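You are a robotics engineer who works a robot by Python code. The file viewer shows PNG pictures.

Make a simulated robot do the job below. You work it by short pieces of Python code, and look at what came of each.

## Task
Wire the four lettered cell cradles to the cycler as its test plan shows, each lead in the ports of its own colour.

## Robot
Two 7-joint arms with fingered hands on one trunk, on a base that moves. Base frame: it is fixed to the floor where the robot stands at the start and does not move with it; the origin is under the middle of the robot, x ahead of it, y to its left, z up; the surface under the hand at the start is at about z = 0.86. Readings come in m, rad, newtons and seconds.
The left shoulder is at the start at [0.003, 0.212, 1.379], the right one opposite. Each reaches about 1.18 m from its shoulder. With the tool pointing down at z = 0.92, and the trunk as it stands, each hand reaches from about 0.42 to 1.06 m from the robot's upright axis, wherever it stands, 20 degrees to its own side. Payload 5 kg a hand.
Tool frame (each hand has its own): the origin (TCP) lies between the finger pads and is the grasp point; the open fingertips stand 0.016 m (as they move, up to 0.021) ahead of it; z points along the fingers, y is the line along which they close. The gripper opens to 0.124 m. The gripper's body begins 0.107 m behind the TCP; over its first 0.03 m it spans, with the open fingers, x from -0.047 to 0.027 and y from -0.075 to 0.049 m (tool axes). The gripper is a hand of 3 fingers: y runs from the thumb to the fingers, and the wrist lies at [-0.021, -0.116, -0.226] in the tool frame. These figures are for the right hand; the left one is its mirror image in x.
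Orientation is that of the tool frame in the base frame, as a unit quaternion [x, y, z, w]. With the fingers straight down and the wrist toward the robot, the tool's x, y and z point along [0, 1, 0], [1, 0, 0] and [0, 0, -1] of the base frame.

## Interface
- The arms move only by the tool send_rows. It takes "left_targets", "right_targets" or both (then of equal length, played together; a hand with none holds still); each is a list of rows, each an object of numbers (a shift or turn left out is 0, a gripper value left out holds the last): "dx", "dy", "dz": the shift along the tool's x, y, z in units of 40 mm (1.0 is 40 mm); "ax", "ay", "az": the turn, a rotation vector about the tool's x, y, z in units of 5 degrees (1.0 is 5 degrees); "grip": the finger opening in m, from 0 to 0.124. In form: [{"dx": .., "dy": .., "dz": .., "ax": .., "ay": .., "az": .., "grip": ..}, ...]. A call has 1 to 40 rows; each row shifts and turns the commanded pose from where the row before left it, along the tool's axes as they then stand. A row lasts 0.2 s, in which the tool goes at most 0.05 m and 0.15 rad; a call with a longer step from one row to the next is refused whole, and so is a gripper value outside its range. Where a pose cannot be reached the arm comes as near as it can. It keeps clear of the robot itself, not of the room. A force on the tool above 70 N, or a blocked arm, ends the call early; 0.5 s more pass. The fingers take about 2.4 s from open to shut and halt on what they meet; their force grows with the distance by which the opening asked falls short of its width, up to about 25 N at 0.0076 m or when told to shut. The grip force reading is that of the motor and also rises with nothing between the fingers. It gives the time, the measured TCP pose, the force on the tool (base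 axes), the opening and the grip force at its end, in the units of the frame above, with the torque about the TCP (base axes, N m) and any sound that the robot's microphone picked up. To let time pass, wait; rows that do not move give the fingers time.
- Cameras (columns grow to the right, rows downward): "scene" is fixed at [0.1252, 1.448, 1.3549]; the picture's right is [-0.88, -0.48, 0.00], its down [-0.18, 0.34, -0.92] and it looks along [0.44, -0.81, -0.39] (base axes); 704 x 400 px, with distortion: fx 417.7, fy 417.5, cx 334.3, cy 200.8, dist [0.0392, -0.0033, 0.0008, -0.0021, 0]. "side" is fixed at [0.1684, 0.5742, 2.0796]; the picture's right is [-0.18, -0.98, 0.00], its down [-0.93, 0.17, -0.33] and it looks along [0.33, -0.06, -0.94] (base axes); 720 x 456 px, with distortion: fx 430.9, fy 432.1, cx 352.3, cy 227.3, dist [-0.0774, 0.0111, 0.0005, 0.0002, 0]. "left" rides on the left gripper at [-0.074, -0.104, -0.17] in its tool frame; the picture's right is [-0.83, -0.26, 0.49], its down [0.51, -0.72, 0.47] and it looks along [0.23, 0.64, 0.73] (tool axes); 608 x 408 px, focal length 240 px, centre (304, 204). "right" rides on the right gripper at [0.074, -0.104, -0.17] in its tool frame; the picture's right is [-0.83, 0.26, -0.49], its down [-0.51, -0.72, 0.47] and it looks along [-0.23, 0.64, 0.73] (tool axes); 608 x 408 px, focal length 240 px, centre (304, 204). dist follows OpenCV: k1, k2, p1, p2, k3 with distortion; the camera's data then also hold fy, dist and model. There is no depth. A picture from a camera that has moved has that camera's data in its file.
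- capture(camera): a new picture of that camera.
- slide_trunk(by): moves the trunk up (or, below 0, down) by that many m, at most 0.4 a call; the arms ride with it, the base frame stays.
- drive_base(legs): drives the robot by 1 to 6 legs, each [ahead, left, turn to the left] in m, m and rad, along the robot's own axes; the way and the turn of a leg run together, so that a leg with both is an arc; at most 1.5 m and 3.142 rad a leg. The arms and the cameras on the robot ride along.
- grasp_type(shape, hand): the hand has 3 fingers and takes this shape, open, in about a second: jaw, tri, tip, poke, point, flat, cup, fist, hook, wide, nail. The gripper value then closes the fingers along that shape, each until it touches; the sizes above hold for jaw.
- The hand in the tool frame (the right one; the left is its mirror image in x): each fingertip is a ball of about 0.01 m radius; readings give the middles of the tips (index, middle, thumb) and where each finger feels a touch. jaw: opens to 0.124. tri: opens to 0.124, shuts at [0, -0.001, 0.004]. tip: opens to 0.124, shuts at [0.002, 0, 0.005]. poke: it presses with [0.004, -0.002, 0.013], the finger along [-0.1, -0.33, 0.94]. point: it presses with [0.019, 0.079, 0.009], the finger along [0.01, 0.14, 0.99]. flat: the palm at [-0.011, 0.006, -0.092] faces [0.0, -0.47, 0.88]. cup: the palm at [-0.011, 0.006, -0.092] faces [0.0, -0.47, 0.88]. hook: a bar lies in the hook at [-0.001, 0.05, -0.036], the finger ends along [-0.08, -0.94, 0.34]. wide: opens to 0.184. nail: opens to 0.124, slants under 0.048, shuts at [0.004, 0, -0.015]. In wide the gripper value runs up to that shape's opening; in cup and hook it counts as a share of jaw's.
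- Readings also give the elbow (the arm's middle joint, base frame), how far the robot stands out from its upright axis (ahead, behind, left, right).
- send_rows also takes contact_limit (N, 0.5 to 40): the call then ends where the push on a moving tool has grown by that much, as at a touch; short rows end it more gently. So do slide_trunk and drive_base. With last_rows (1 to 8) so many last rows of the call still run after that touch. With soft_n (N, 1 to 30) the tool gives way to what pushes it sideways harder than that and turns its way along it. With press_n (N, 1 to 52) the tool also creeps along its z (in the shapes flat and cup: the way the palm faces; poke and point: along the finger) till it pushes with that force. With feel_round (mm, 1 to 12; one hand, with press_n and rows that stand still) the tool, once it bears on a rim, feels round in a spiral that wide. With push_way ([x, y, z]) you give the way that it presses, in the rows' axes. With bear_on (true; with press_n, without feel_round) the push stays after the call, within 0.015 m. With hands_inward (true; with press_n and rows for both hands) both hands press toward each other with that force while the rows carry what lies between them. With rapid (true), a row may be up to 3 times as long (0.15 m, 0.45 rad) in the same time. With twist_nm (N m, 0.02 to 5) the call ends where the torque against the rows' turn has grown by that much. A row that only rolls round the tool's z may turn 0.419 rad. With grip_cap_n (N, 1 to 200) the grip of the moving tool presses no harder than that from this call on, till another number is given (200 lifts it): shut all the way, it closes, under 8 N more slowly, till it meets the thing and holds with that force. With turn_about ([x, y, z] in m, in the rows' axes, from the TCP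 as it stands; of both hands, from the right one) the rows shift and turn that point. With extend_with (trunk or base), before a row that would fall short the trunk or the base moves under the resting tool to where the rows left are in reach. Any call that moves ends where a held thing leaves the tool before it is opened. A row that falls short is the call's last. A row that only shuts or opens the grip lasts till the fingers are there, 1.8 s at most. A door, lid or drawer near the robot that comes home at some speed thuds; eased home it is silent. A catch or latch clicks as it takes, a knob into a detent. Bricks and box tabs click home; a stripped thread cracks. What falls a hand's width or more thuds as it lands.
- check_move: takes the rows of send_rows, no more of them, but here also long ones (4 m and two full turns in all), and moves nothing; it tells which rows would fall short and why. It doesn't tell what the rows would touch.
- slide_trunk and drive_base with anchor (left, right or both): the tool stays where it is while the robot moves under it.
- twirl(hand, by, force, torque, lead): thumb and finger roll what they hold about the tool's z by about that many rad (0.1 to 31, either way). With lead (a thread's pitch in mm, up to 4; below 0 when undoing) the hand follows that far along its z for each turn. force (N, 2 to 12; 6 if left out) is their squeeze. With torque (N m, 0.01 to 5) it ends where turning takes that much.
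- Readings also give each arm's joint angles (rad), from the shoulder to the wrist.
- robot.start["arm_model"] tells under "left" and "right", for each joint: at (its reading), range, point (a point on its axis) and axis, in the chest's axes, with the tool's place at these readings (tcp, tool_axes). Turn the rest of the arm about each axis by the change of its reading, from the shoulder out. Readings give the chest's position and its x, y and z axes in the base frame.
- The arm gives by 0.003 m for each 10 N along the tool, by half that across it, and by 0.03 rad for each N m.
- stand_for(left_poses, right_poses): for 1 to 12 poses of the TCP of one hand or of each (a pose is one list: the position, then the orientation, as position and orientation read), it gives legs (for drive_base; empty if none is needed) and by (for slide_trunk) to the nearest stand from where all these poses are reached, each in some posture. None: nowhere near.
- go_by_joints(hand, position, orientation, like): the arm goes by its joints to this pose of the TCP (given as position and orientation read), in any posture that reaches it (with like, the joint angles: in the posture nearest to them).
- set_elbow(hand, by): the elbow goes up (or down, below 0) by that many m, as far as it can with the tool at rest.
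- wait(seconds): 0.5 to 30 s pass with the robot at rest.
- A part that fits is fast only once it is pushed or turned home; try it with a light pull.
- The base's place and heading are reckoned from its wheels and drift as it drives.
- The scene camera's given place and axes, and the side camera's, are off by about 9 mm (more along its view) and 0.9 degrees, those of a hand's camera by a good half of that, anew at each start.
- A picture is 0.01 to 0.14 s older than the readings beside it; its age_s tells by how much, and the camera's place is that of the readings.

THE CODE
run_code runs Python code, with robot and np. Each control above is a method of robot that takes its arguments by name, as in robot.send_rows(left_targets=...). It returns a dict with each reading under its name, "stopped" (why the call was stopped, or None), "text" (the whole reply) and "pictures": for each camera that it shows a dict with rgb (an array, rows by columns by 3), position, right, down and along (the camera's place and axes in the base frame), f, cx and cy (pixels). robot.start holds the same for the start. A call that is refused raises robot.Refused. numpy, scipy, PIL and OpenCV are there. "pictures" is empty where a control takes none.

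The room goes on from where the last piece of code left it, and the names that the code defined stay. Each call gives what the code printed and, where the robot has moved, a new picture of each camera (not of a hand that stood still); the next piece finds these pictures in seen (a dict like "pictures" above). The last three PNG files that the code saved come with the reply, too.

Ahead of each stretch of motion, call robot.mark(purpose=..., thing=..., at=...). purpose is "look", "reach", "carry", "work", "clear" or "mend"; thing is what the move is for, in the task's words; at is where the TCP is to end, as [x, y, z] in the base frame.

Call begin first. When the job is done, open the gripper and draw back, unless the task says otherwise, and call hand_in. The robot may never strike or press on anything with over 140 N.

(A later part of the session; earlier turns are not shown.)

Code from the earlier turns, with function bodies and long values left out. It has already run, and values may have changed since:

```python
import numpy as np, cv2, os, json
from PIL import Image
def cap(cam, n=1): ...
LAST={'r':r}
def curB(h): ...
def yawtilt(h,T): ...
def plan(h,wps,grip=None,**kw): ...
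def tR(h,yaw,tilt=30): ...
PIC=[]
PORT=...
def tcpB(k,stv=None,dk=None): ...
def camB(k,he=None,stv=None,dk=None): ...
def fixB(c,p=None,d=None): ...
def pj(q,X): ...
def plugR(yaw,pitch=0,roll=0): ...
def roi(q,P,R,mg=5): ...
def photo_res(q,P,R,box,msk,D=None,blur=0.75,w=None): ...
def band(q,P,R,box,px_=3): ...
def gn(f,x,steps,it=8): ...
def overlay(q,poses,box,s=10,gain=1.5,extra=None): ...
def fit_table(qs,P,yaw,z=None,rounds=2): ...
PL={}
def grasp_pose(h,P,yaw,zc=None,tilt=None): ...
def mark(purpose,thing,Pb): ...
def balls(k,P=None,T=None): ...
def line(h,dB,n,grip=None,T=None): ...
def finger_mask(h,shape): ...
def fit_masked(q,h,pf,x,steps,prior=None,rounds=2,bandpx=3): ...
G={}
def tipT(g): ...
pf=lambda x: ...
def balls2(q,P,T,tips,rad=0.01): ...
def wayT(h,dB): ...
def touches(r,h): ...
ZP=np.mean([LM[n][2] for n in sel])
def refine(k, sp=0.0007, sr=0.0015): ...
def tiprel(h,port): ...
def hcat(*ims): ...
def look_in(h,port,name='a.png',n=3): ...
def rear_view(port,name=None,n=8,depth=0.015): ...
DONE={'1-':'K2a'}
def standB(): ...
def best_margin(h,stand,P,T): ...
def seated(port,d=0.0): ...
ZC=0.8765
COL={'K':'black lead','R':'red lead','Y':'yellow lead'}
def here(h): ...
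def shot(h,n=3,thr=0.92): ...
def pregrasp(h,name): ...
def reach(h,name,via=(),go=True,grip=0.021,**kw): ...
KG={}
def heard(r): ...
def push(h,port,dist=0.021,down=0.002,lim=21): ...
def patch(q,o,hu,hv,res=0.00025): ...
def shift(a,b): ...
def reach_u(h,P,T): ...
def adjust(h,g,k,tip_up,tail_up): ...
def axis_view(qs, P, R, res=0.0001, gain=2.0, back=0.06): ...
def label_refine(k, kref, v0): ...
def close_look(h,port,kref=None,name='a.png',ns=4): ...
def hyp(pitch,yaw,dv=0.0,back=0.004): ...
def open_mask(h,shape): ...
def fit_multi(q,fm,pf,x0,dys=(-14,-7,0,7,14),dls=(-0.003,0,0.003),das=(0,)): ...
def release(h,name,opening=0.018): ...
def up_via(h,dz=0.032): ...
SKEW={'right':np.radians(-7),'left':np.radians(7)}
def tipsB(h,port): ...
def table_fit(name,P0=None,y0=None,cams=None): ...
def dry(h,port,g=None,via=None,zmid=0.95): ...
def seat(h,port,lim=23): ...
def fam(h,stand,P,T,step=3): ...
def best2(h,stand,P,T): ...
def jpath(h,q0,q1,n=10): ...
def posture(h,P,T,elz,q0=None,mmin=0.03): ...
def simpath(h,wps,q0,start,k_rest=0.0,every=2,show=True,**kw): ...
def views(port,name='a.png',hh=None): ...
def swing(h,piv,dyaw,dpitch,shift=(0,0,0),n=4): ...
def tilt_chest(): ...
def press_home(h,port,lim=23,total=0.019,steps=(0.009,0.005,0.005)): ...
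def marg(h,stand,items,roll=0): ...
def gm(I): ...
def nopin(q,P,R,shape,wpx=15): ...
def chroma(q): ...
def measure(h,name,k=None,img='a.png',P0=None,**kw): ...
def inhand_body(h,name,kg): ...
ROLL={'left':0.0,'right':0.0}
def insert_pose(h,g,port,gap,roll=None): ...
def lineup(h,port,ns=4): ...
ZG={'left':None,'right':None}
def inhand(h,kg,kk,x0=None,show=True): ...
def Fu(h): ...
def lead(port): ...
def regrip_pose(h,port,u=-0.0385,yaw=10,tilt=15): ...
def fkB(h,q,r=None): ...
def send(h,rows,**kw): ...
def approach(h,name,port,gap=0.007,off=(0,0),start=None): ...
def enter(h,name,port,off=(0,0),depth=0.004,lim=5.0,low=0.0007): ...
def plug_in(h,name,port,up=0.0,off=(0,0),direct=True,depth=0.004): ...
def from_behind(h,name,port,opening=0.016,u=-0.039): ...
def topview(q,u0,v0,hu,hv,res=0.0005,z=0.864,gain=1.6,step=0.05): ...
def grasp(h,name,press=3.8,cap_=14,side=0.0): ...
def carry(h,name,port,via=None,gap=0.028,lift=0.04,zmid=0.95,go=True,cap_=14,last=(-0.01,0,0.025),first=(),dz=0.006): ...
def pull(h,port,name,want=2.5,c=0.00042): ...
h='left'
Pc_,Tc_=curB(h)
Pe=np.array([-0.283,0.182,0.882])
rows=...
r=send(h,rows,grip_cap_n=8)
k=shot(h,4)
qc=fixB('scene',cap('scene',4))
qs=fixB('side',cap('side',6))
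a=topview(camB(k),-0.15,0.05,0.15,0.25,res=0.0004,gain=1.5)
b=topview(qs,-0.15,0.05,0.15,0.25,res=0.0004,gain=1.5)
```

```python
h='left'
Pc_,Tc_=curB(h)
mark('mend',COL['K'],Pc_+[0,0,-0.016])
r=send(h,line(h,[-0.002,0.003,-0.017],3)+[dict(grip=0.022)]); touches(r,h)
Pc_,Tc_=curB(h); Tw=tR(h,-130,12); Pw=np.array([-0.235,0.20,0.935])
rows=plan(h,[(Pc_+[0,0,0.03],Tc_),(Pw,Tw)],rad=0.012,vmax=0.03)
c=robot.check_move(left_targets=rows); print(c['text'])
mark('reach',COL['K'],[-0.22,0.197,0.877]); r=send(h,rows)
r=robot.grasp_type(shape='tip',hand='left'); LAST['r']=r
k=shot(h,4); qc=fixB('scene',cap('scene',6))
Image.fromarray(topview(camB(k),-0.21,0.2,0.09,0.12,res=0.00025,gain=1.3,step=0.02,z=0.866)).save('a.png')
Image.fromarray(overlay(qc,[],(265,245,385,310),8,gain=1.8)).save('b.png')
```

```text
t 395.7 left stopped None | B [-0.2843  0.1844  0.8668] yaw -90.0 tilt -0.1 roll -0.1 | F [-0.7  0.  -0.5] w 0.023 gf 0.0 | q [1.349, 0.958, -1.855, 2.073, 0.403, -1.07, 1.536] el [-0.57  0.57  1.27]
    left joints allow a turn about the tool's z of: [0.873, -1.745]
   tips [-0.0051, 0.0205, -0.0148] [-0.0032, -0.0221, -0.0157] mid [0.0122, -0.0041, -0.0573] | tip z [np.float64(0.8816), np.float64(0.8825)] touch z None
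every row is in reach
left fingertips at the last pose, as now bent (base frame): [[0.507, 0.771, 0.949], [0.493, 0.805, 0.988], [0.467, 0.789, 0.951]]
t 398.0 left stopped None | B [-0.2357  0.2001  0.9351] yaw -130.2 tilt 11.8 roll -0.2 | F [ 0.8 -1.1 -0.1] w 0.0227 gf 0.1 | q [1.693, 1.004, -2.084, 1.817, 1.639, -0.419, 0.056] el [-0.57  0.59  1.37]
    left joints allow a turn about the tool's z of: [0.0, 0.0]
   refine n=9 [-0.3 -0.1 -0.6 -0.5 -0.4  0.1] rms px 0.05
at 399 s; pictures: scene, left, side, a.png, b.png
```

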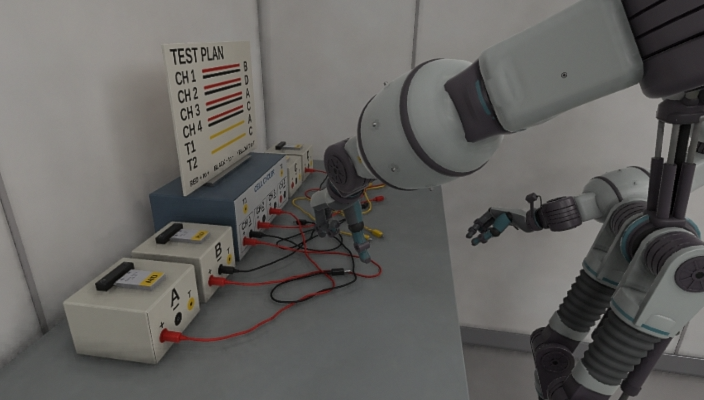

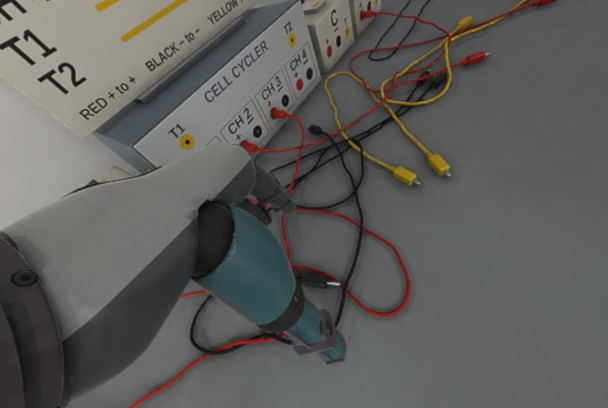

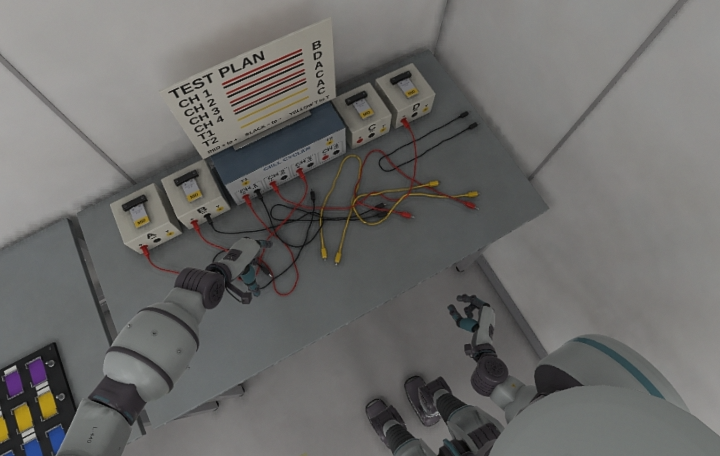

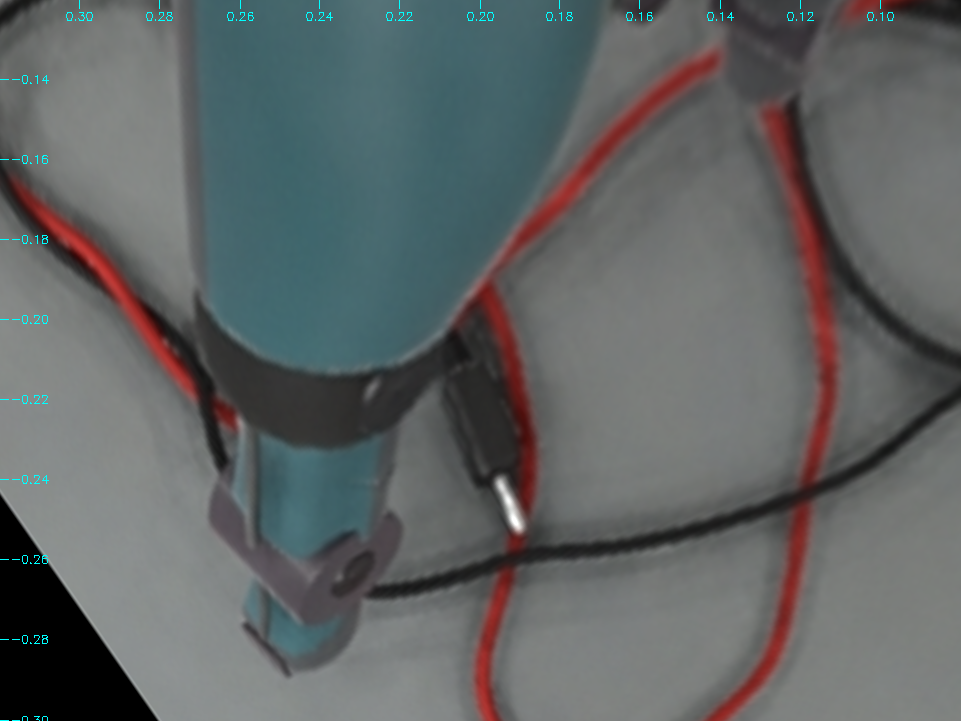

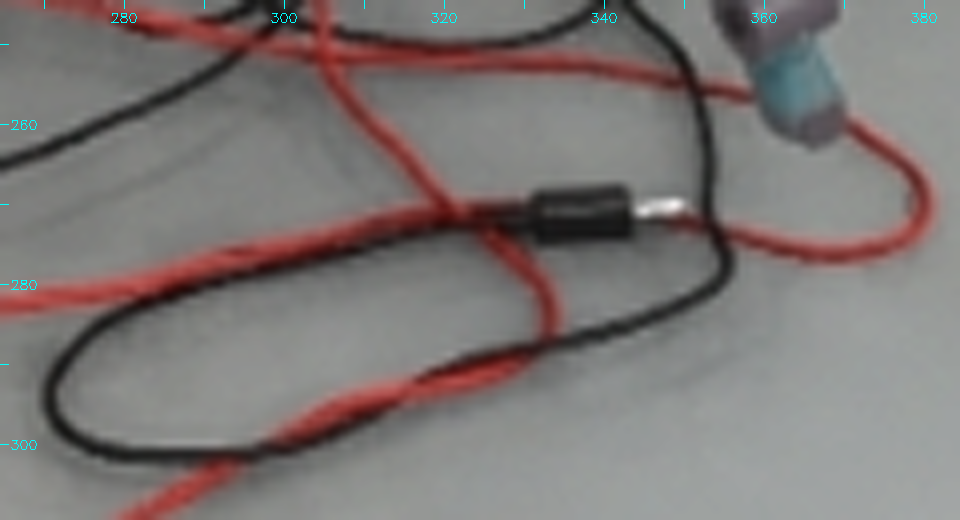

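```python
h='left'
PL['K1a']=(np.array([-0.226,0.2005,ZP]),np.radians(-158),0)
q=camB(k); x,rm=fit_multi(q,np.ones(q['rgb'].shape[:2],bool)&(np.arange(608)[None,:]>303),lambda x:(np.r_[x[:2],ZP],plugR(x[2])),np.r_[-0.226,0.2005,np.radians(-158)],dys=(-5,0,5),dls=(-0.001,0,0.001)); print(x[:2],np.degrees(x[2]),rm)
PL['K1a']=(np.r_[x[:2],ZP],x[2],rm)
Pp_,Tg,Pg=pregrasp(h,'K1a'); ROLL[h]=0.0
Pi,Ti=insert_pose(h,G[h],'A-',0.028)
viaA=[(np.array([-0.215,0.25,0.965]),tR(h,-110,15)),(np.array([-0.17,0.34,0.97]),tR(h,-45,15))]
o=simpath(h,[(Pp_,Tg),(Pg,Tg),(Pg+[0,0,0.05],Tg)]+viaA+[(Pi,Ti)],LAST['r']['left_joint angles'],curB(h),0,rad=0.01,every=3)
fam(h,standB(),Pg,Tg)
c=pj(q,PL['K1a'][0])[0]; Image.fromarray(overlay(q,[(PL['K1a'][0],plugR(x[2]))],(c[0]-45,c[1]-32,c[0]+45,c[1]+32),9,gain=1.7)).save('a.png')
```

```text
[-0.22741819  0.19976963] -158.78302197889542 10.717139647296623
    [ 1.62  0.99 -2.    1.75  1.85 -0.49 -0.25] [-0.55  0.59  1.35] 0.56
    [ 1.47  0.93 -1.85  1.57  2.12 -0.67 -0.72] [-0.54  0.57  1.3 ] 0.71
    [ 1.62  1.02 -1.97  1.73  1.94 -0.53 -0.3 ] [-0.56  0.6   1.35] 0.60
    [ 1.78  1.08 -2.15  1.87  1.35 -0.4   0.58] [-0.59  0.62  1.38] 0.42
    [ 1.67  1.15 -2.    1.94  0.83 -0.61  1.29] [-0.61  0.63  1.36] 0.56
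    [ 1.6   1.14 -1.92  1.97  0.64 -0.88  1.73] [-0.61  0.63  1.35] 0.54
    [ 1.58  1.09 -1.87  1.95  0.62 -1.16  2.05] [-0.59  0.62  1.34] 0.57
    [ 1.53  0.97 -1.84  1.75  0.69 -1.34  2.3 ] [-0.55  0.58  1.32] 0.67
    [ 1.48  0.84 -1.8   1.49  0.79 -1.45  2.47] [-0.51  0.54  1.3 ] 0.53
    [ 1.46  0.77 -1.77  1.34  0.85 -1.49  2.53] [-0.49  0.52  1.29] 0.47
    [ 0.56 -0.07  0.37  1.56  0.51 -1.99 -1.06] m 0.02 [-0.6   0.18  0.96]
    [ 0.51  0.12  0.16  1.56  0.77 -1.86 -0.88] m 0.15 [-0.63  0.27  0.96]
    [ 0.5   0.32 -0.07  1.56  1.01 -1.68 -0.73] m 0.32 [-0.64  0.36  0.97]
    [ 0.55  0.53 -0.31  1.56  1.23 -1.48 -0.64] m 0.52 [-0.64  0.44  1.01]
    [ 0.7   0.75 -0.69  1.56  1.48 -1.21 -0.58] m 0.80 [-0.62  0.52  1.09]
    [ 0.88  0.86 -1.    1.56  1.65 -1.03 -0.57] m 0.95 [-0.6   0.55  1.15]
    [ 1.09  0.92 -1.32  1.56  1.81 -0.88 -0.6 ] m 0.95 [-0.57  0.57  1.21]
    [ 1.31  0.93 -1.64  1.56  1.98 -0.75 -0.66] m 0.88 [-0.55  0.57  1.26]
    [ 1.51  0.9  -1.94  1.56  2.2  -0.63 -0.77] m 0.62 [-0.53  0.56  1.31]
    [ 1.68  0.85 -2.2   1.56  2.45 -0.53 -0.93] m 0.37 [-0.5   0.55  1.36]
    [ 1.8   0.77 -2.41  1.56  2.75 -0.47 -1.15] m 0.11 [-0.48  0.52  1.39]
at 399 s; pictures: a.png
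```

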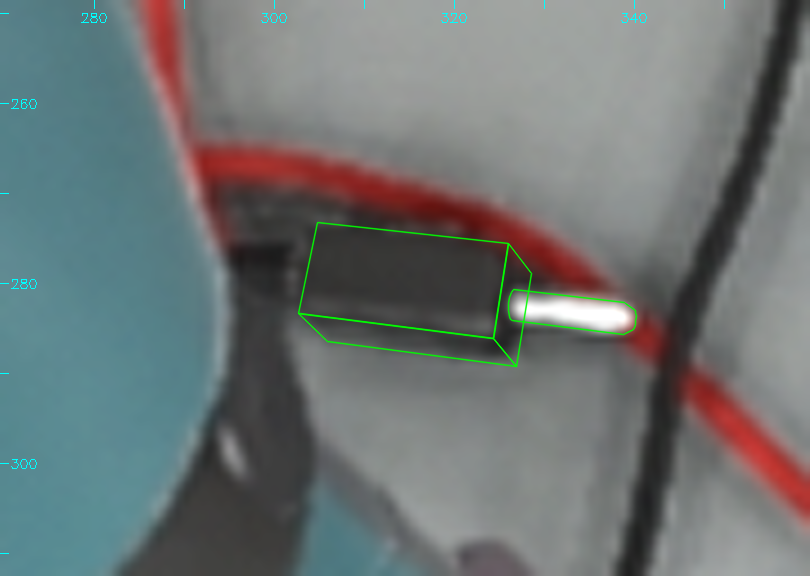

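```python
h='left'
Pp_,Tg,Pg=pregrasp(h,'K1a')
rows=plan(h,[(Pp_+[0,0,0.008],Tg),(Pp_,Tg)],start=here(h),grip=0.019,vmax=0.012,wmax=0.04,rad=0.01)+[dict(grip=0.019)]
mark('reach',COL['K'],Pg); r=send(h,rows); k=measure(h,'K1a')
qc=fixB('scene',cap('scene',8))
Image.fromarray(hcat(topview(camB(k),-0.21,0.2,0.06,0.06,res=0.0002,gain=1.3,step=0.02,z=0.866),overlay(qc,[],(305,255,355,295),15,gain=1.8))).save('b.png')
```

```text
t 401.5 left stopped None | B [-0.2138  0.2083  0.9112] yaw -149.6 tilt 15.0 roll 0.2 | F [ 0.1 -0.7  0.3] w 0.0197 gf 0.1 | q [1.478, 0.929, -1.826, 1.552, 2.135, -0.716, -0.723] el [-0.54  0.57  1.31]
    left joints allow a turn about the tool's z of: [2.443, -0.349]
   refine n=9 [-1.5 -0.1 -0.4 -0.5 -0.6  0. ] rms px 0.07
    K1a [-0.2274  0.1963  0.8655] yaw -172.5 rms 11.1 moved [ 0.  -3.5  0. ] -13.7
at 402 s; pictures: scene, left, side, a.png, b.png
```

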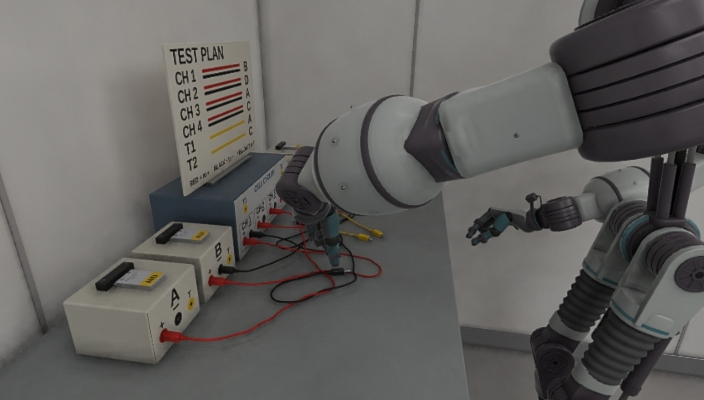

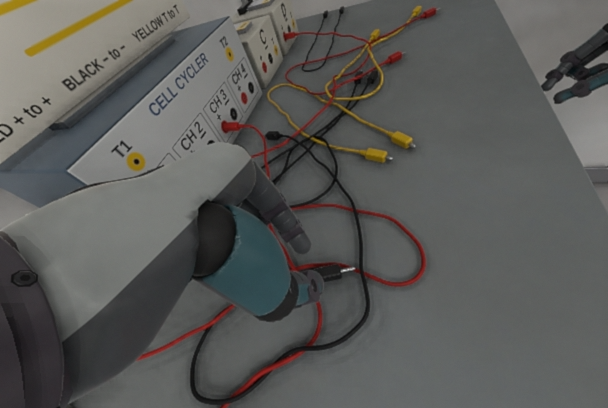

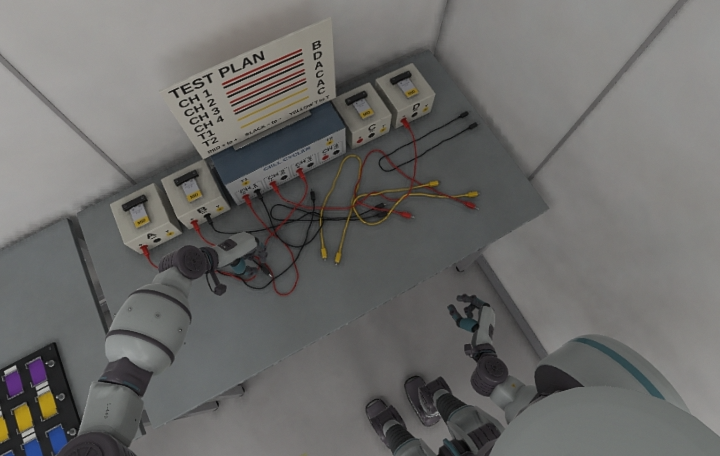

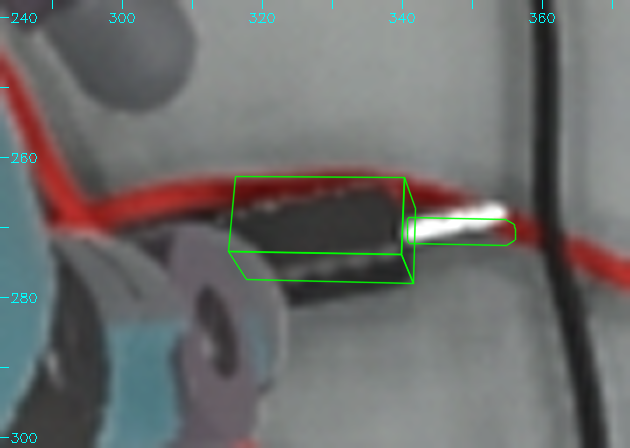

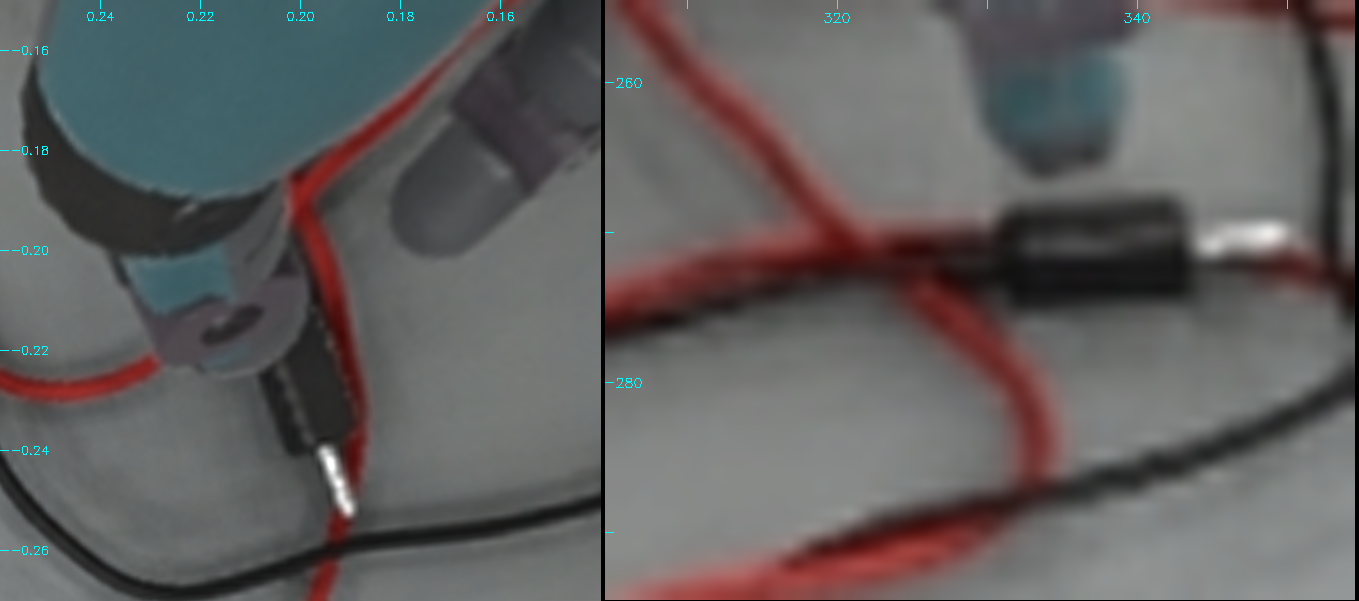

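```python
def notcol(q,thr=0.28):
    I=q['rgb'].astype(np.float32); s=(I.max(-1)-I.min(-1))/(I.mean(-1)+20); return cv2.dilate((s>thr).astype(np.uint8),np.ones((2,2),np.uint8))==0
_measure=measure
def measure(h,name,k=None,img='a.png',P0=None,**kw):
    if name[0]!='K': return _measure(h,name,k=k,img=img,P0=P0,**kw)
    k=k or shot(h); q=camB(k); P,y=PL[name][:2] if P0 is None else P0; pf=lambda x:(np.r_[x[:2],ZP],plugR(x[2]))
    x,rm=fit_multi(q,open_mask(h,q['rgb'].shape)&notcol(q),pf,np.r_[P[:2],y],das=(-0.003,0,0.003),**kw)
    PL[name]=(np.r_[x[:2],ZP],x[2],rm)
    print('   ',name,PL[name][0].round(4),'yaw %.1f'%np.degrees(x[2]),'rms %.1f'%rm,'moved',((PL[name][0]-P)*1e3).round(1),'%.1f'%np.degrees(x[2]-y))
    c=pj(q,PL[name][0])[0]
    if img: Image.fromarray(overlay(q,[(PL[name][0],plugR(x[2]))],(c[0]-45,c[1]-32,c[0]+45,c[1]+32),7,gain=1.7)).save(img)
    return k
_inhand_body=inhand_body
def inhand_body(h,name,kg): return inhand(h,kg,kg) if name[0]=='K' else _inhand_body(h,name,kg)
def grasp_view(h,name='b.png'):
    P_,T_=tcpB(KG[h]); g=G[h]; Image.fromarray(overlay(camB(KG[h]),[(P_+T_@g[0],T_@g[1])],(280,235,360,290),10,gain=1.8)).save(name)
def grasp(h,name,press=3.8,cap_=14,side=0.0):
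    P,y=PL[name][:2]; Pg,Tg=grasp_pose(h,P,y+SKEW[h],zc=ZC+0.0003); ZG[h]=None; Pg=Pg+Tg[:,1]*side
    mark('reach',COL[name[0]],Pg+[0,0,-0.003]); Pc_,Tc_=here(h)
    wps=[(Pg,Tg)] if Pc_[2]>0.906 else [(Pg+[0,0,min(0.012,Pc_[2]-Pg[2]-0.003)],Tg),(Pg,Tg)]
    r=send(h,plan(h,wps,start=(Pc_,Tc_),vmax=0.02,vend=0.004,rad=0.005))
    dz=float(np.clip(0.8786-curB(h)[0][2],-0.006,0.0)) if r[h+'_force'][2]<1.5 else 0.0
    r=send(h,line(h,[0,0,dz],1)+[{}]*3+[dict(grip=0.0),{},{}],press_n=press,push_way=wayT(h,[0,0,-1]),grip_cap_n=cap_)
    if r[h+'_grasp_force']<5: r=send(h,[dict(grip=0.0),{},{}],grip_cap_n=cap_)
    touches(r,h); KG[h]=shot(h,2); G[h]=inhand_body(h,name,KG[h]); grasp_view(h)
    sk=abs(np.degrees(yawtilt(h,insert_pose(h,G[h],'1+',0,roll=0)[1])[0]))
    return r[h+'_grasp_force']>5 and 0.003<r[h+'_grip_width']<0.0095 and abs(tcpB(KG[h])[0][2]-0.8772)<0.0018 and 3<sk<16
h='left'
measure(h,'K1a',k=k,P0=(np.array([-0.2274,0.1998,ZP]),np.radians(-158.8)),dys=(-5,0,5),dls=(-0.0015,0,0.0015))
if abs(np.degrees(PL['K1a'][1])+159)<4:
    ok=grasp(h,'K1a'); print(ok)
```

```text
K1a [-0.2273  0.199   0.8655] yaw -160.0 rms 12.3 moved [ 0.1 -0.8  0. ] -1.2
t 402.7 left stopped None | B [-0.2202  0.2012  0.8781] yaw -151.3 tilt 14.9 roll -0.3 | F [-0.2 -0.3 -0.3] w 0.02 gf 0.0 | q [1.44, 0.897, -1.836, 1.518, 2.145, -0.7, -0.773] el [-0.53  0.56  1.29]
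    left joints allow a turn about the tool's z of: [2.443, -0.349]
t 405.4 left stopped None | B [-0.2194  0.2012  0.8759] yaw -151.2 tilt 14.9 roll -0.3 | F [-0.7  0.7  3.1] w 0.0037 gf 14.1 | q [1.436, 0.895, -1.834, 1.515, 2.143, -0.698, -0.775] el [-0.54  0.56  1.29]
    left_touch: [[-0.0027, 0.005, 0.0043], -, [-0.0003, -0.0098, 0.0057]] / left joints allow a turn about the tool's z of: [2.443, -0.349]
   tips [-0.0035, 0.0111, 0.0056] [-0.0003, -0.0154, 0.0044] mid [0.0126, -0.0054, -0.0685] | tip z [np.float64(0.8713), np.float64(0.8718)] touch z [np.float64(0.8724), None, np.float64(0.8705)]
   refine n=9 [-0.8 -0.7 -0.1 -0.1  0.   1.1] rms px 0.07
   in hand [-0.005  -0.003   0.0133] skew -10.4 tip [-0.0311 -0.008   0.0203] rms 15.9 [16.8 16.8 24.  16.8 23.9] tcp z at grasp 0.8771
True
at 406 s; pictures: scene, left, side, a.png, b.png
```

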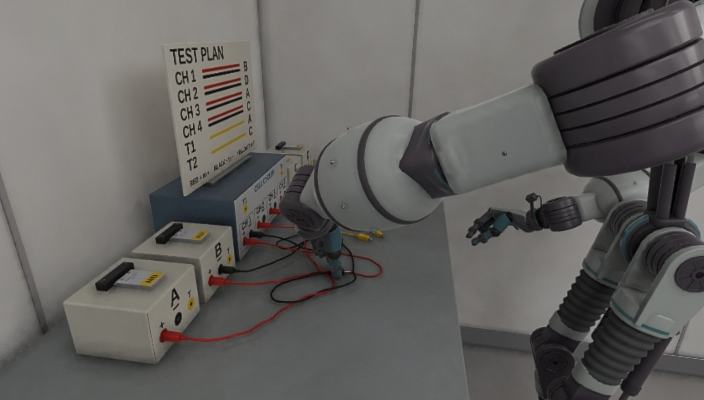

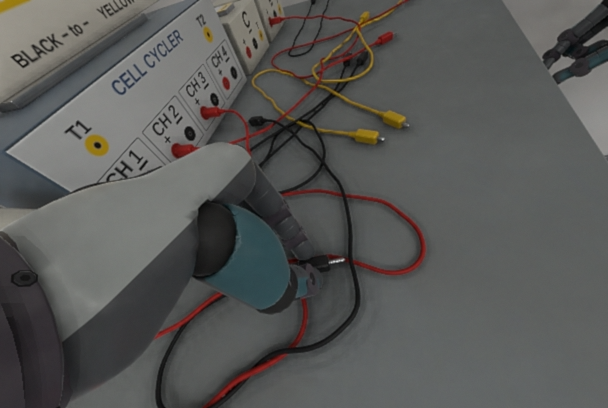

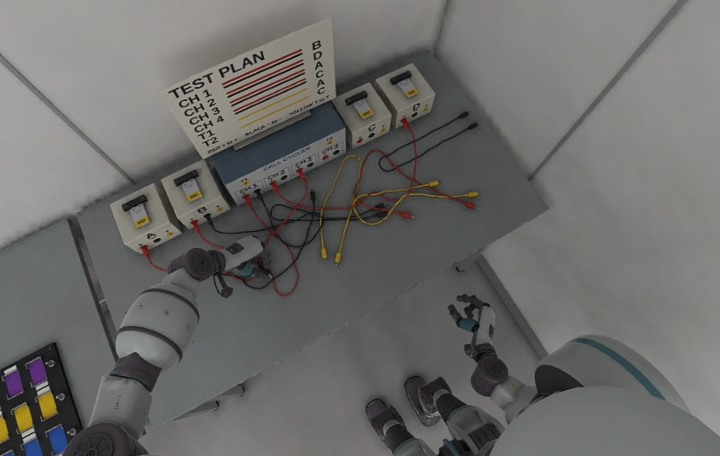

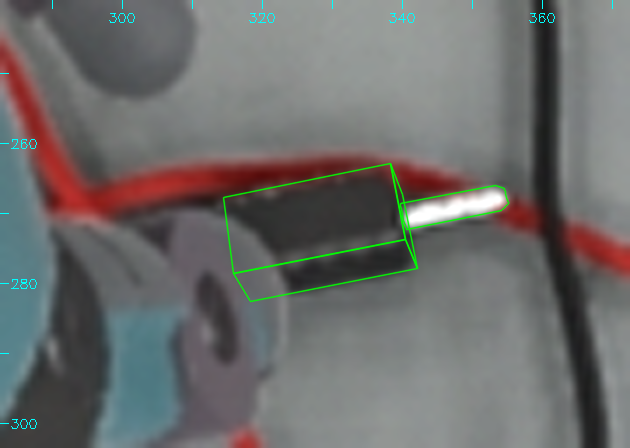

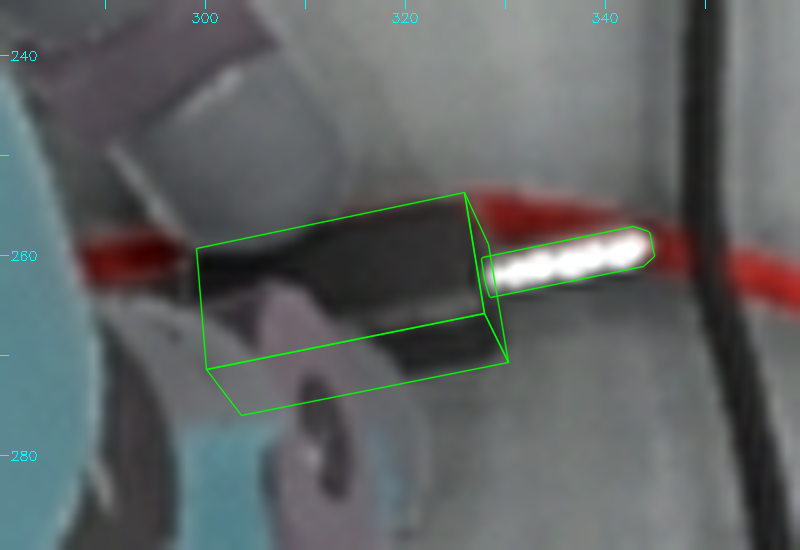

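```python
import inspect
S=cap('side',4); C=cap('scene',4); L=cap('left',2)
Image.fromarray(S['rgb']).resize((1440,912),Image.LANCZOS).save('a.png')
Image.fromarray(L['rgb']).resize((1216,816),Image.LANCZOS).save('b.png')
```

```text
at 406 s; pictures: a.png, b.png
```

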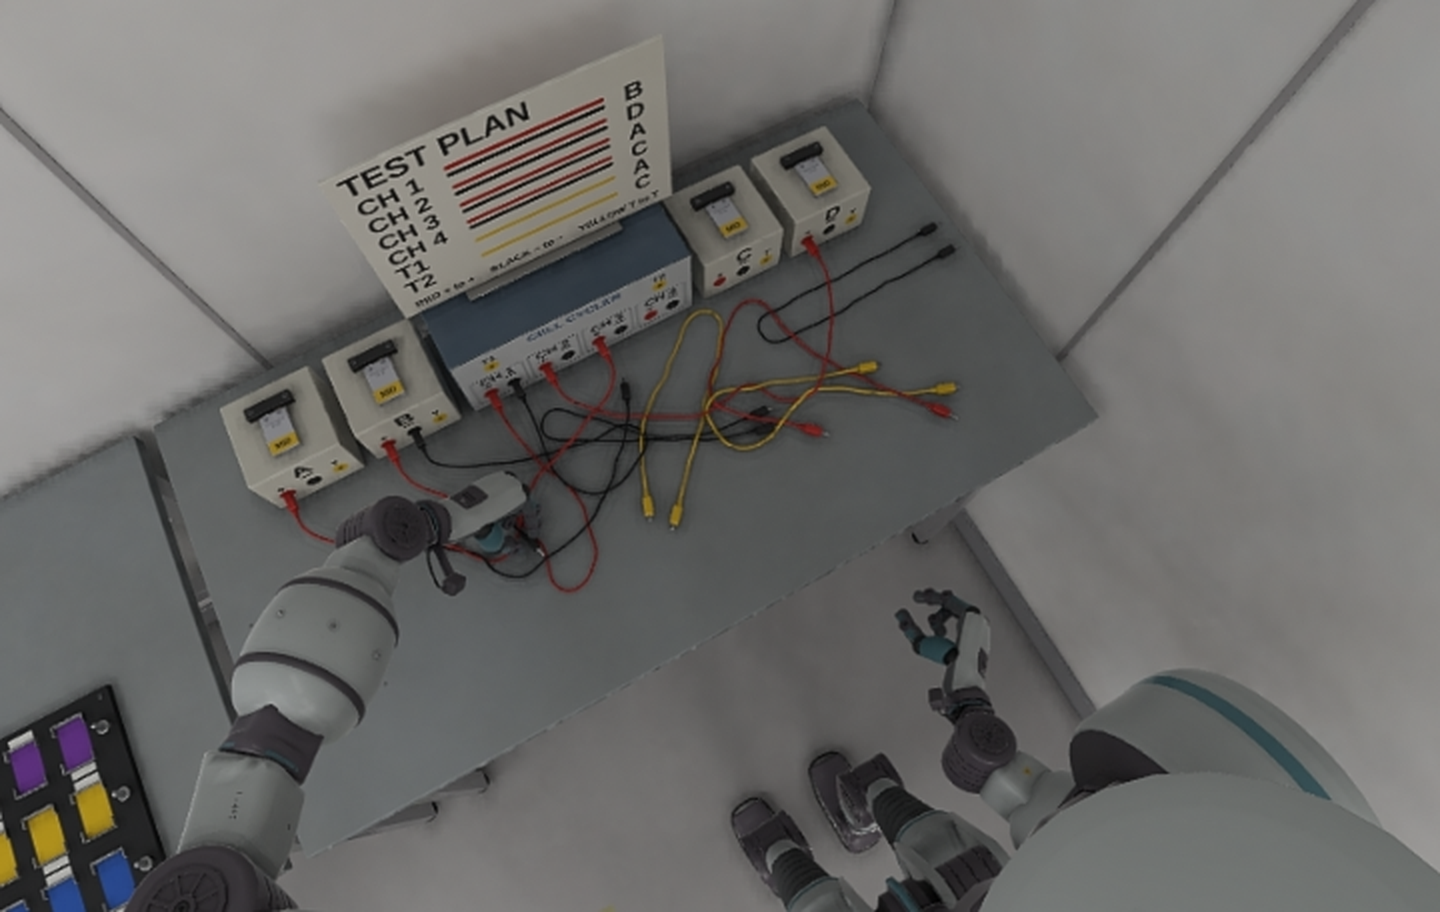

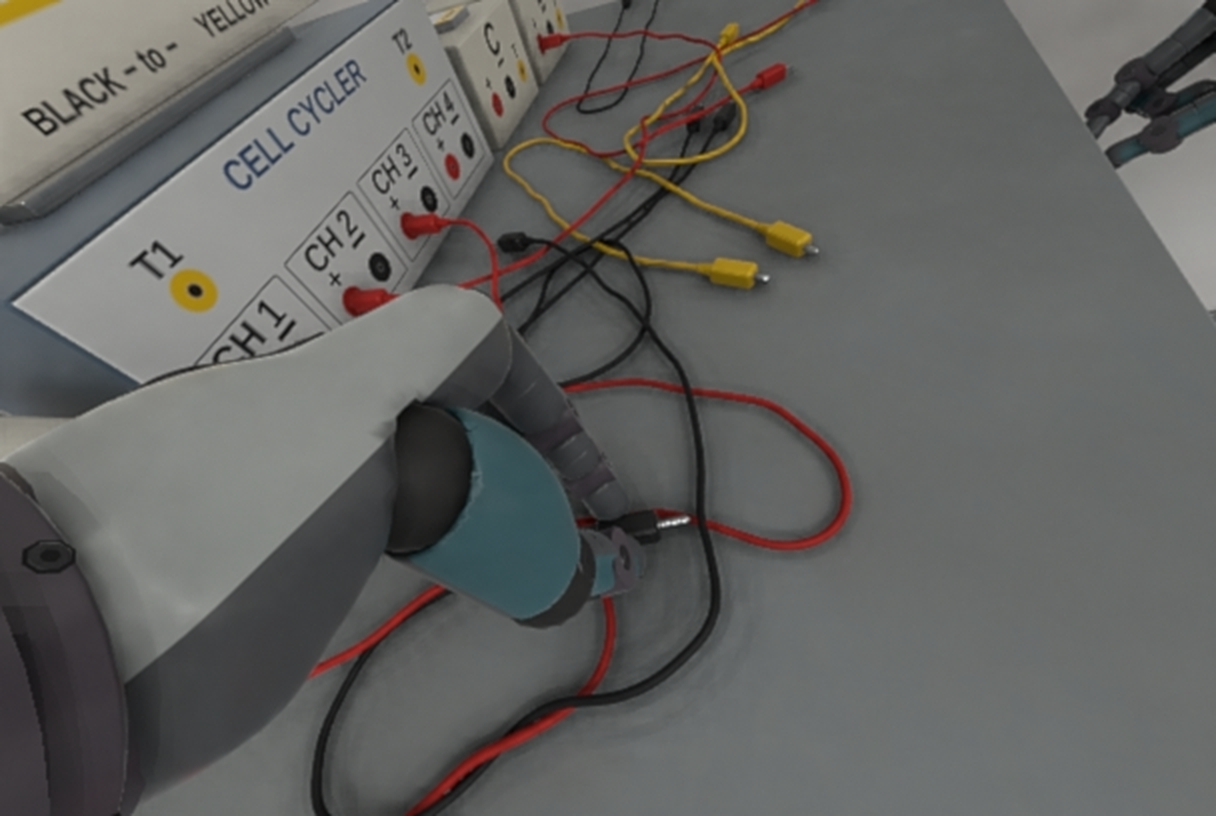

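```python
h='left'
print(here(h)[0], ROLL)
k=carry('left','K1a','A-',via=viaA)
```

```text
[-0.21904215  0.20150716  0.8770881 ] {'left': 0.0, 'right': 0.0}
t 412.3 left stopped None | B [-0.0631  0.4409  0.9086] yaw 10.3 tilt 14.7 roll -0.5 | F [ 0.9  0.3 -1.2] w 0.0026 gf 6.0 | q [1.429, 0.749, -1.717, 1.286, 0.86, -1.536, 2.527] el [-0.49  0.5   1.28]
    left_touch: [[-0.0015, 0.0064, 0.0051], -, [-0.001, -0.0084, 0.0047]] / left joints allow a turn about the tool's z of: [6.283, -0.873]
   tips [-0.0031, 0.0124, 0.0058] [-0.0003, -0.0154, 0.0044] mid [0.0124, -0.0028, -0.0708] | tip z [np.float64(0.9037), np.float64(0.9046)] touch z [np.float64(0.904), None, np.float64(0.9044)]
   in hand [-0.0051 -0.0027  0.0133] skew -11.3 tip [-0.0311 -0.0081  0.0203] rms 7.1 [6. 6. 6. 6. 6.] tcp z at grasp 0.8771
   tip moved in hand [ 0.  -0.1 -0. ] tip-port [-27.5  -1.4   3.7] [] chest 0.1133
at 412 s; pictures: scene, left, side, a.png
```

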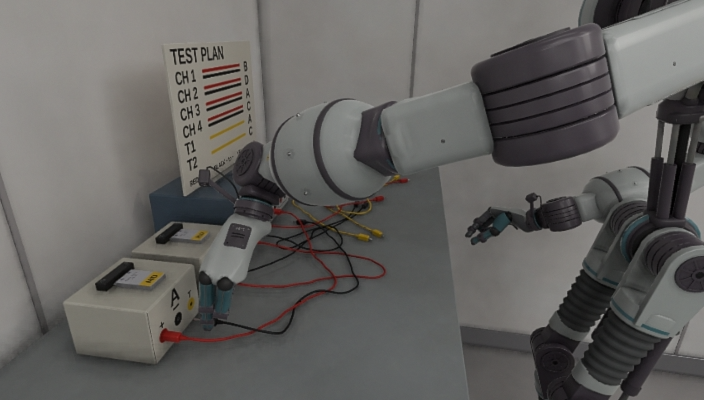

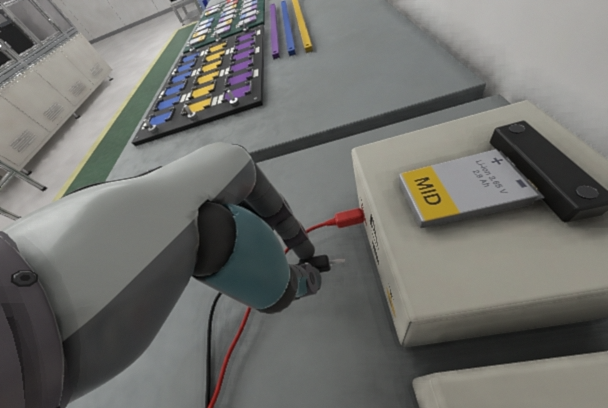

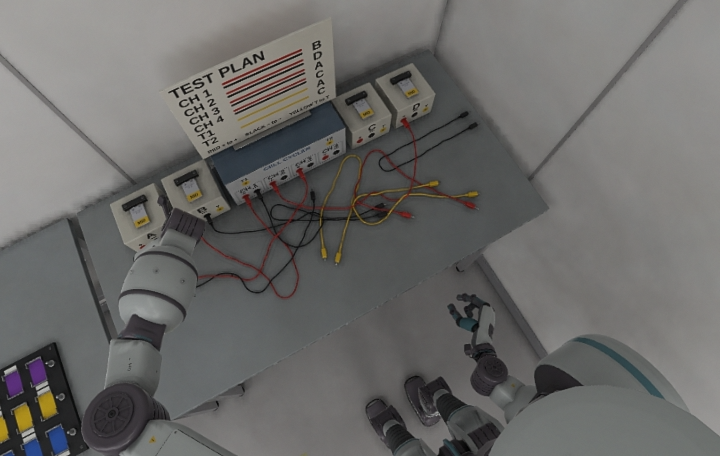

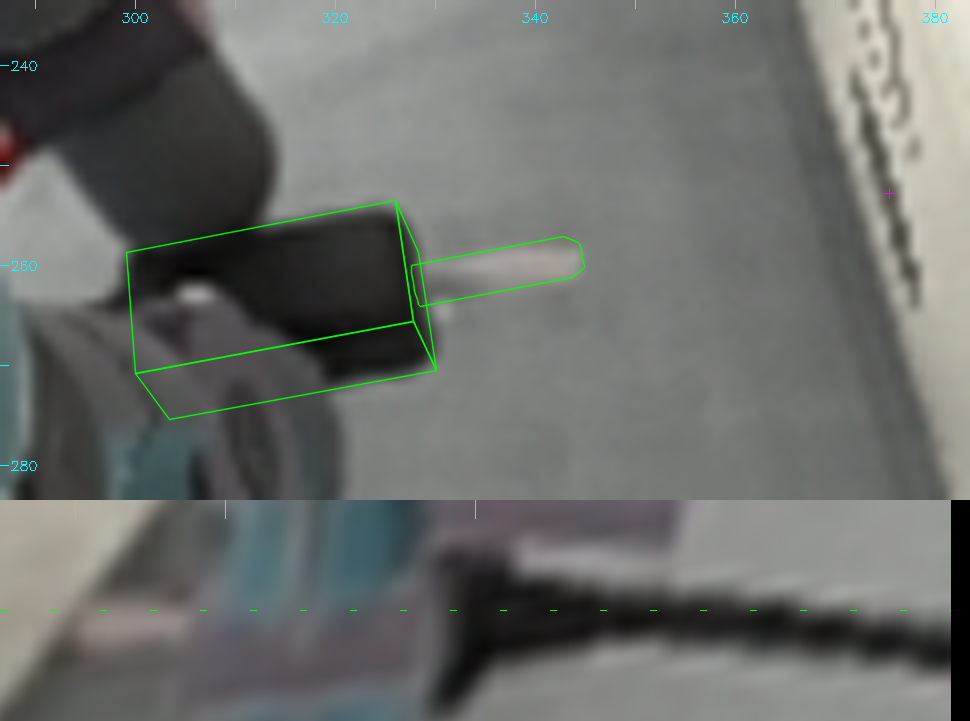

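```python
for kk in PIC[-24:]:
    if kk['h']=='left':
        t=kk['tips']; print(tcpB(kk)[0].round(3), t[0].round(4), t[2].round(4), 'gap %.4f'%(np.linalg.norm(t[0]-t[2])))
qs=fixB('scene',cap('scene',12)); P_,T_=curB('left'); g=G['left']; gB=(P_+T_@g[0],T_@g[1]); c=pj(qs,gB[0])[0]
a=overlay(qs,[gB],(c[0]-40,c[1]-28,c[0]+40,c[1]+22),12,gain=2,extra=[PORT['A-'][None],PORT['AT'][None],PORT['A+'][None]])
Image.fromarray(a).save('a.png')
```

```text
[-0.038  0.482  0.902] [-0.0039  0.0097  0.0051] [ 0.0006 -0.0108  0.0035] gap 0.0210
[-0.115  0.365  0.906] [-0.0016  0.02    0.0061] [-0.0001 -0.0208  0.0025] gap 0.0410
[-0.102  0.36   0.878] [-0.0039  0.012   0.0063] [-0.0002 -0.0186  0.0043] gap 0.0309
[-0.102  0.36   0.877] [-0.0037  0.0101  0.005 ] [-0.0007 -0.0169  0.0037] gap 0.0272
[-0.068 -0.022  0.89 ] [-0.0027  0.0106  0.0056] [-0.0007 -0.0169  0.0037] gap 0.0276
[-0.053 -0.021  0.906] [-0.0027  0.0106  0.0056] [-0.0007 -0.0169  0.0037] gap 0.0276
[-0.02  -0.023  0.902] [-0.0022  0.0115  0.005 ] [ 0.004  -0.0155  0.0032] gap 0.0278
[-0.238  0.231  0.898] [-0.0021  0.0189  0.0048] [ 0.0004 -0.0192  0.0031] gap 0.0382
[-0.237  0.219  0.877] [-0.0036  0.0135  0.0054] [-0.0003 -0.0163  0.0045] gap 0.0300
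[-0.063 -0.061  0.909] [-0.0032  0.0118  0.0047] [-0.001  -0.0161  0.0038] gap 0.0280
[-0.024 -0.061  0.903] [-0.0028  0.0117  0.0047] [ 0.0032 -0.0138  0.0029] gap 0.0263
[-0.206  0.238  0.924] [-0.0016  0.016   0.006 ] [-0.0004 -0.0147  0.0036] gap 0.0308
[-0.163  0.16   0.897] [-0.0016  0.016   0.006 ] [-0.0004 -0.0147  0.0036] gap 0.0308
[-0.161  0.155  0.88 ] [-0.0082  0.0072  0.0058] [-0.0032 -0.01    0.0052] gap 0.0179
[-0.161  0.155  0.88 ] [-0.0026  0.0146  0.0041] [ 0.0002 -0.0165  0.0042] gap 0.0312
[-0.158  0.156  0.878] [-0.0024  0.0085  0.0065] [-0.0006 -0.0114  0.0051] gap 0.0200
[-0.157  0.152  0.916] [-0.0054  0.0162 -0.0138] [-0.0033 -0.0186 -0.016 ] gap 0.0349
[-0.16   0.168  0.858] [-0.0044  0.0171 -0.0156] [-0.0024 -0.0176 -0.016 ] gap 0.0348
[-0.163  0.167  0.871] [-0.0062  0.0139 -0.0143] [-0.0032 -0.0066 -0.0173] gap 0.0209
[-0.283  0.182  0.883] [-0.0056  0.013  -0.0161] [-0.0041 -0.0046 -0.0175] gap 0.0177
[-0.236  0.2    0.936] [-0.0003  0.0697  0.0038] [-0.0012 -0.0685  0.0025] gap 0.1382
[-0.214  0.207  0.912] [-0.003   0.0182  0.0054] [ 0.0006 -0.0199  0.0018] gap 0.0384
[-0.219  0.202  0.877] [-0.0035  0.0111  0.0056] [-0.0003 -0.0154  0.0044] gap 0.0267
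[-0.064  0.44   0.909] [-0.0031  0.0124  0.0058] [-0.0003 -0.0154  0.0044] gap 0.0280
at 412 s; pictures: a.png
```

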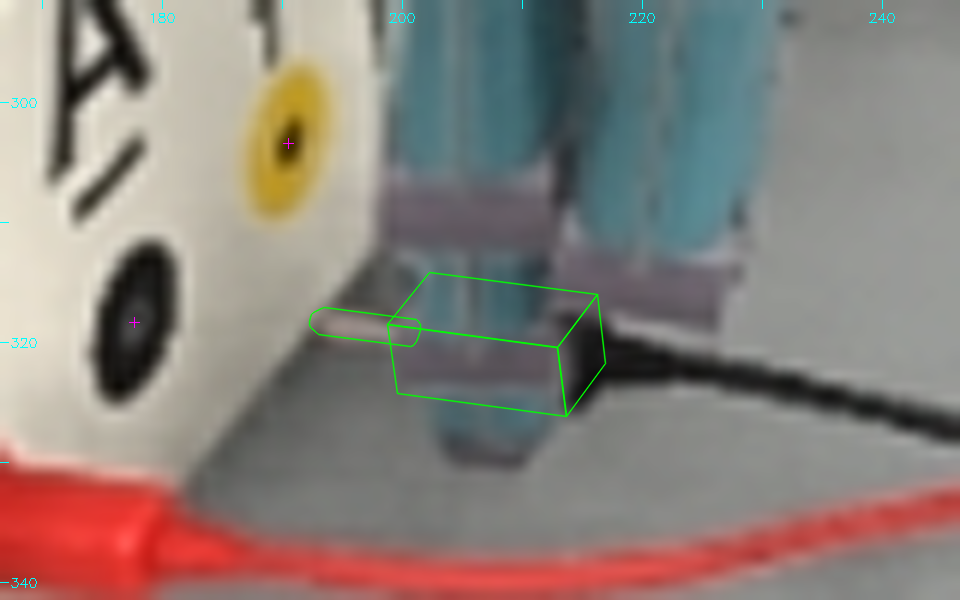

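```python
ok=plug_in('left','K1a','A-',up=-0.0003,depth=0.0038)
```

```text
t 413.4 left stopped None | B [-0.0422  0.4409  0.9038] yaw 11.3 tilt 15.0 roll 0.1 | F [ 0.5 -1.   0.8] w 0.0026 gf 6.2 | q [1.426, 0.695, -1.726, 1.185, 0.869, -1.515, 2.51] el [-0.47  0.48  1.28]
    left_touch: [[-0.0016, 0.0046, 0.0045], -, [-0.0012, -0.0077, 0.0048]] / left joints allow a turn about the tool's z of: [4.712, -1.047]
   tip [-6.   0.1 -1.5] chest 0.1091
t 414.7 left stopped None | B [-0.0332  0.4416  0.9045] yaw 11.3 tilt 15.1 roll 0.1 | F [-1.8 -0.2  1.5] w 0.0026 gf 6.2 | q [1.424, 0.675, -1.719, 1.148, 0.869, -1.506, 2.492] el [-0.47  0.48  1.28]
    left_touch: [[-0.0023, 0.0063, 0.0048], -, [-0.001, -0.0088, 0.0052]] / left joints allow a turn about the tool's z of: [3.84, -1.396]
   tip [ 3.1  0.8 -0.7]
t 416.0 left stopped None | B [-0.0291  0.4422  0.9039] yaw 11.4 tilt 15.1 roll 0.2 | F [-9.7 -0.9  2.3] w 0.0022 gf 14.3 | q [1.421, 0.66, -1.716, 1.115, 0.869, -1.499, 2.477] el [-0.47  0.47  1.27]
    left_touch: [[-0.0035, 0.0059, 0.0047], -, [-0.001, -0.0067, 0.0049]] / left joints allow a turn about the tool's z of: [3.665, -1.222]
   tip [ 7.2  1.5 -1.4] chest 0.1079
NOT SEATED
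at 416 s; pictures: scene, left, side, a.png
```

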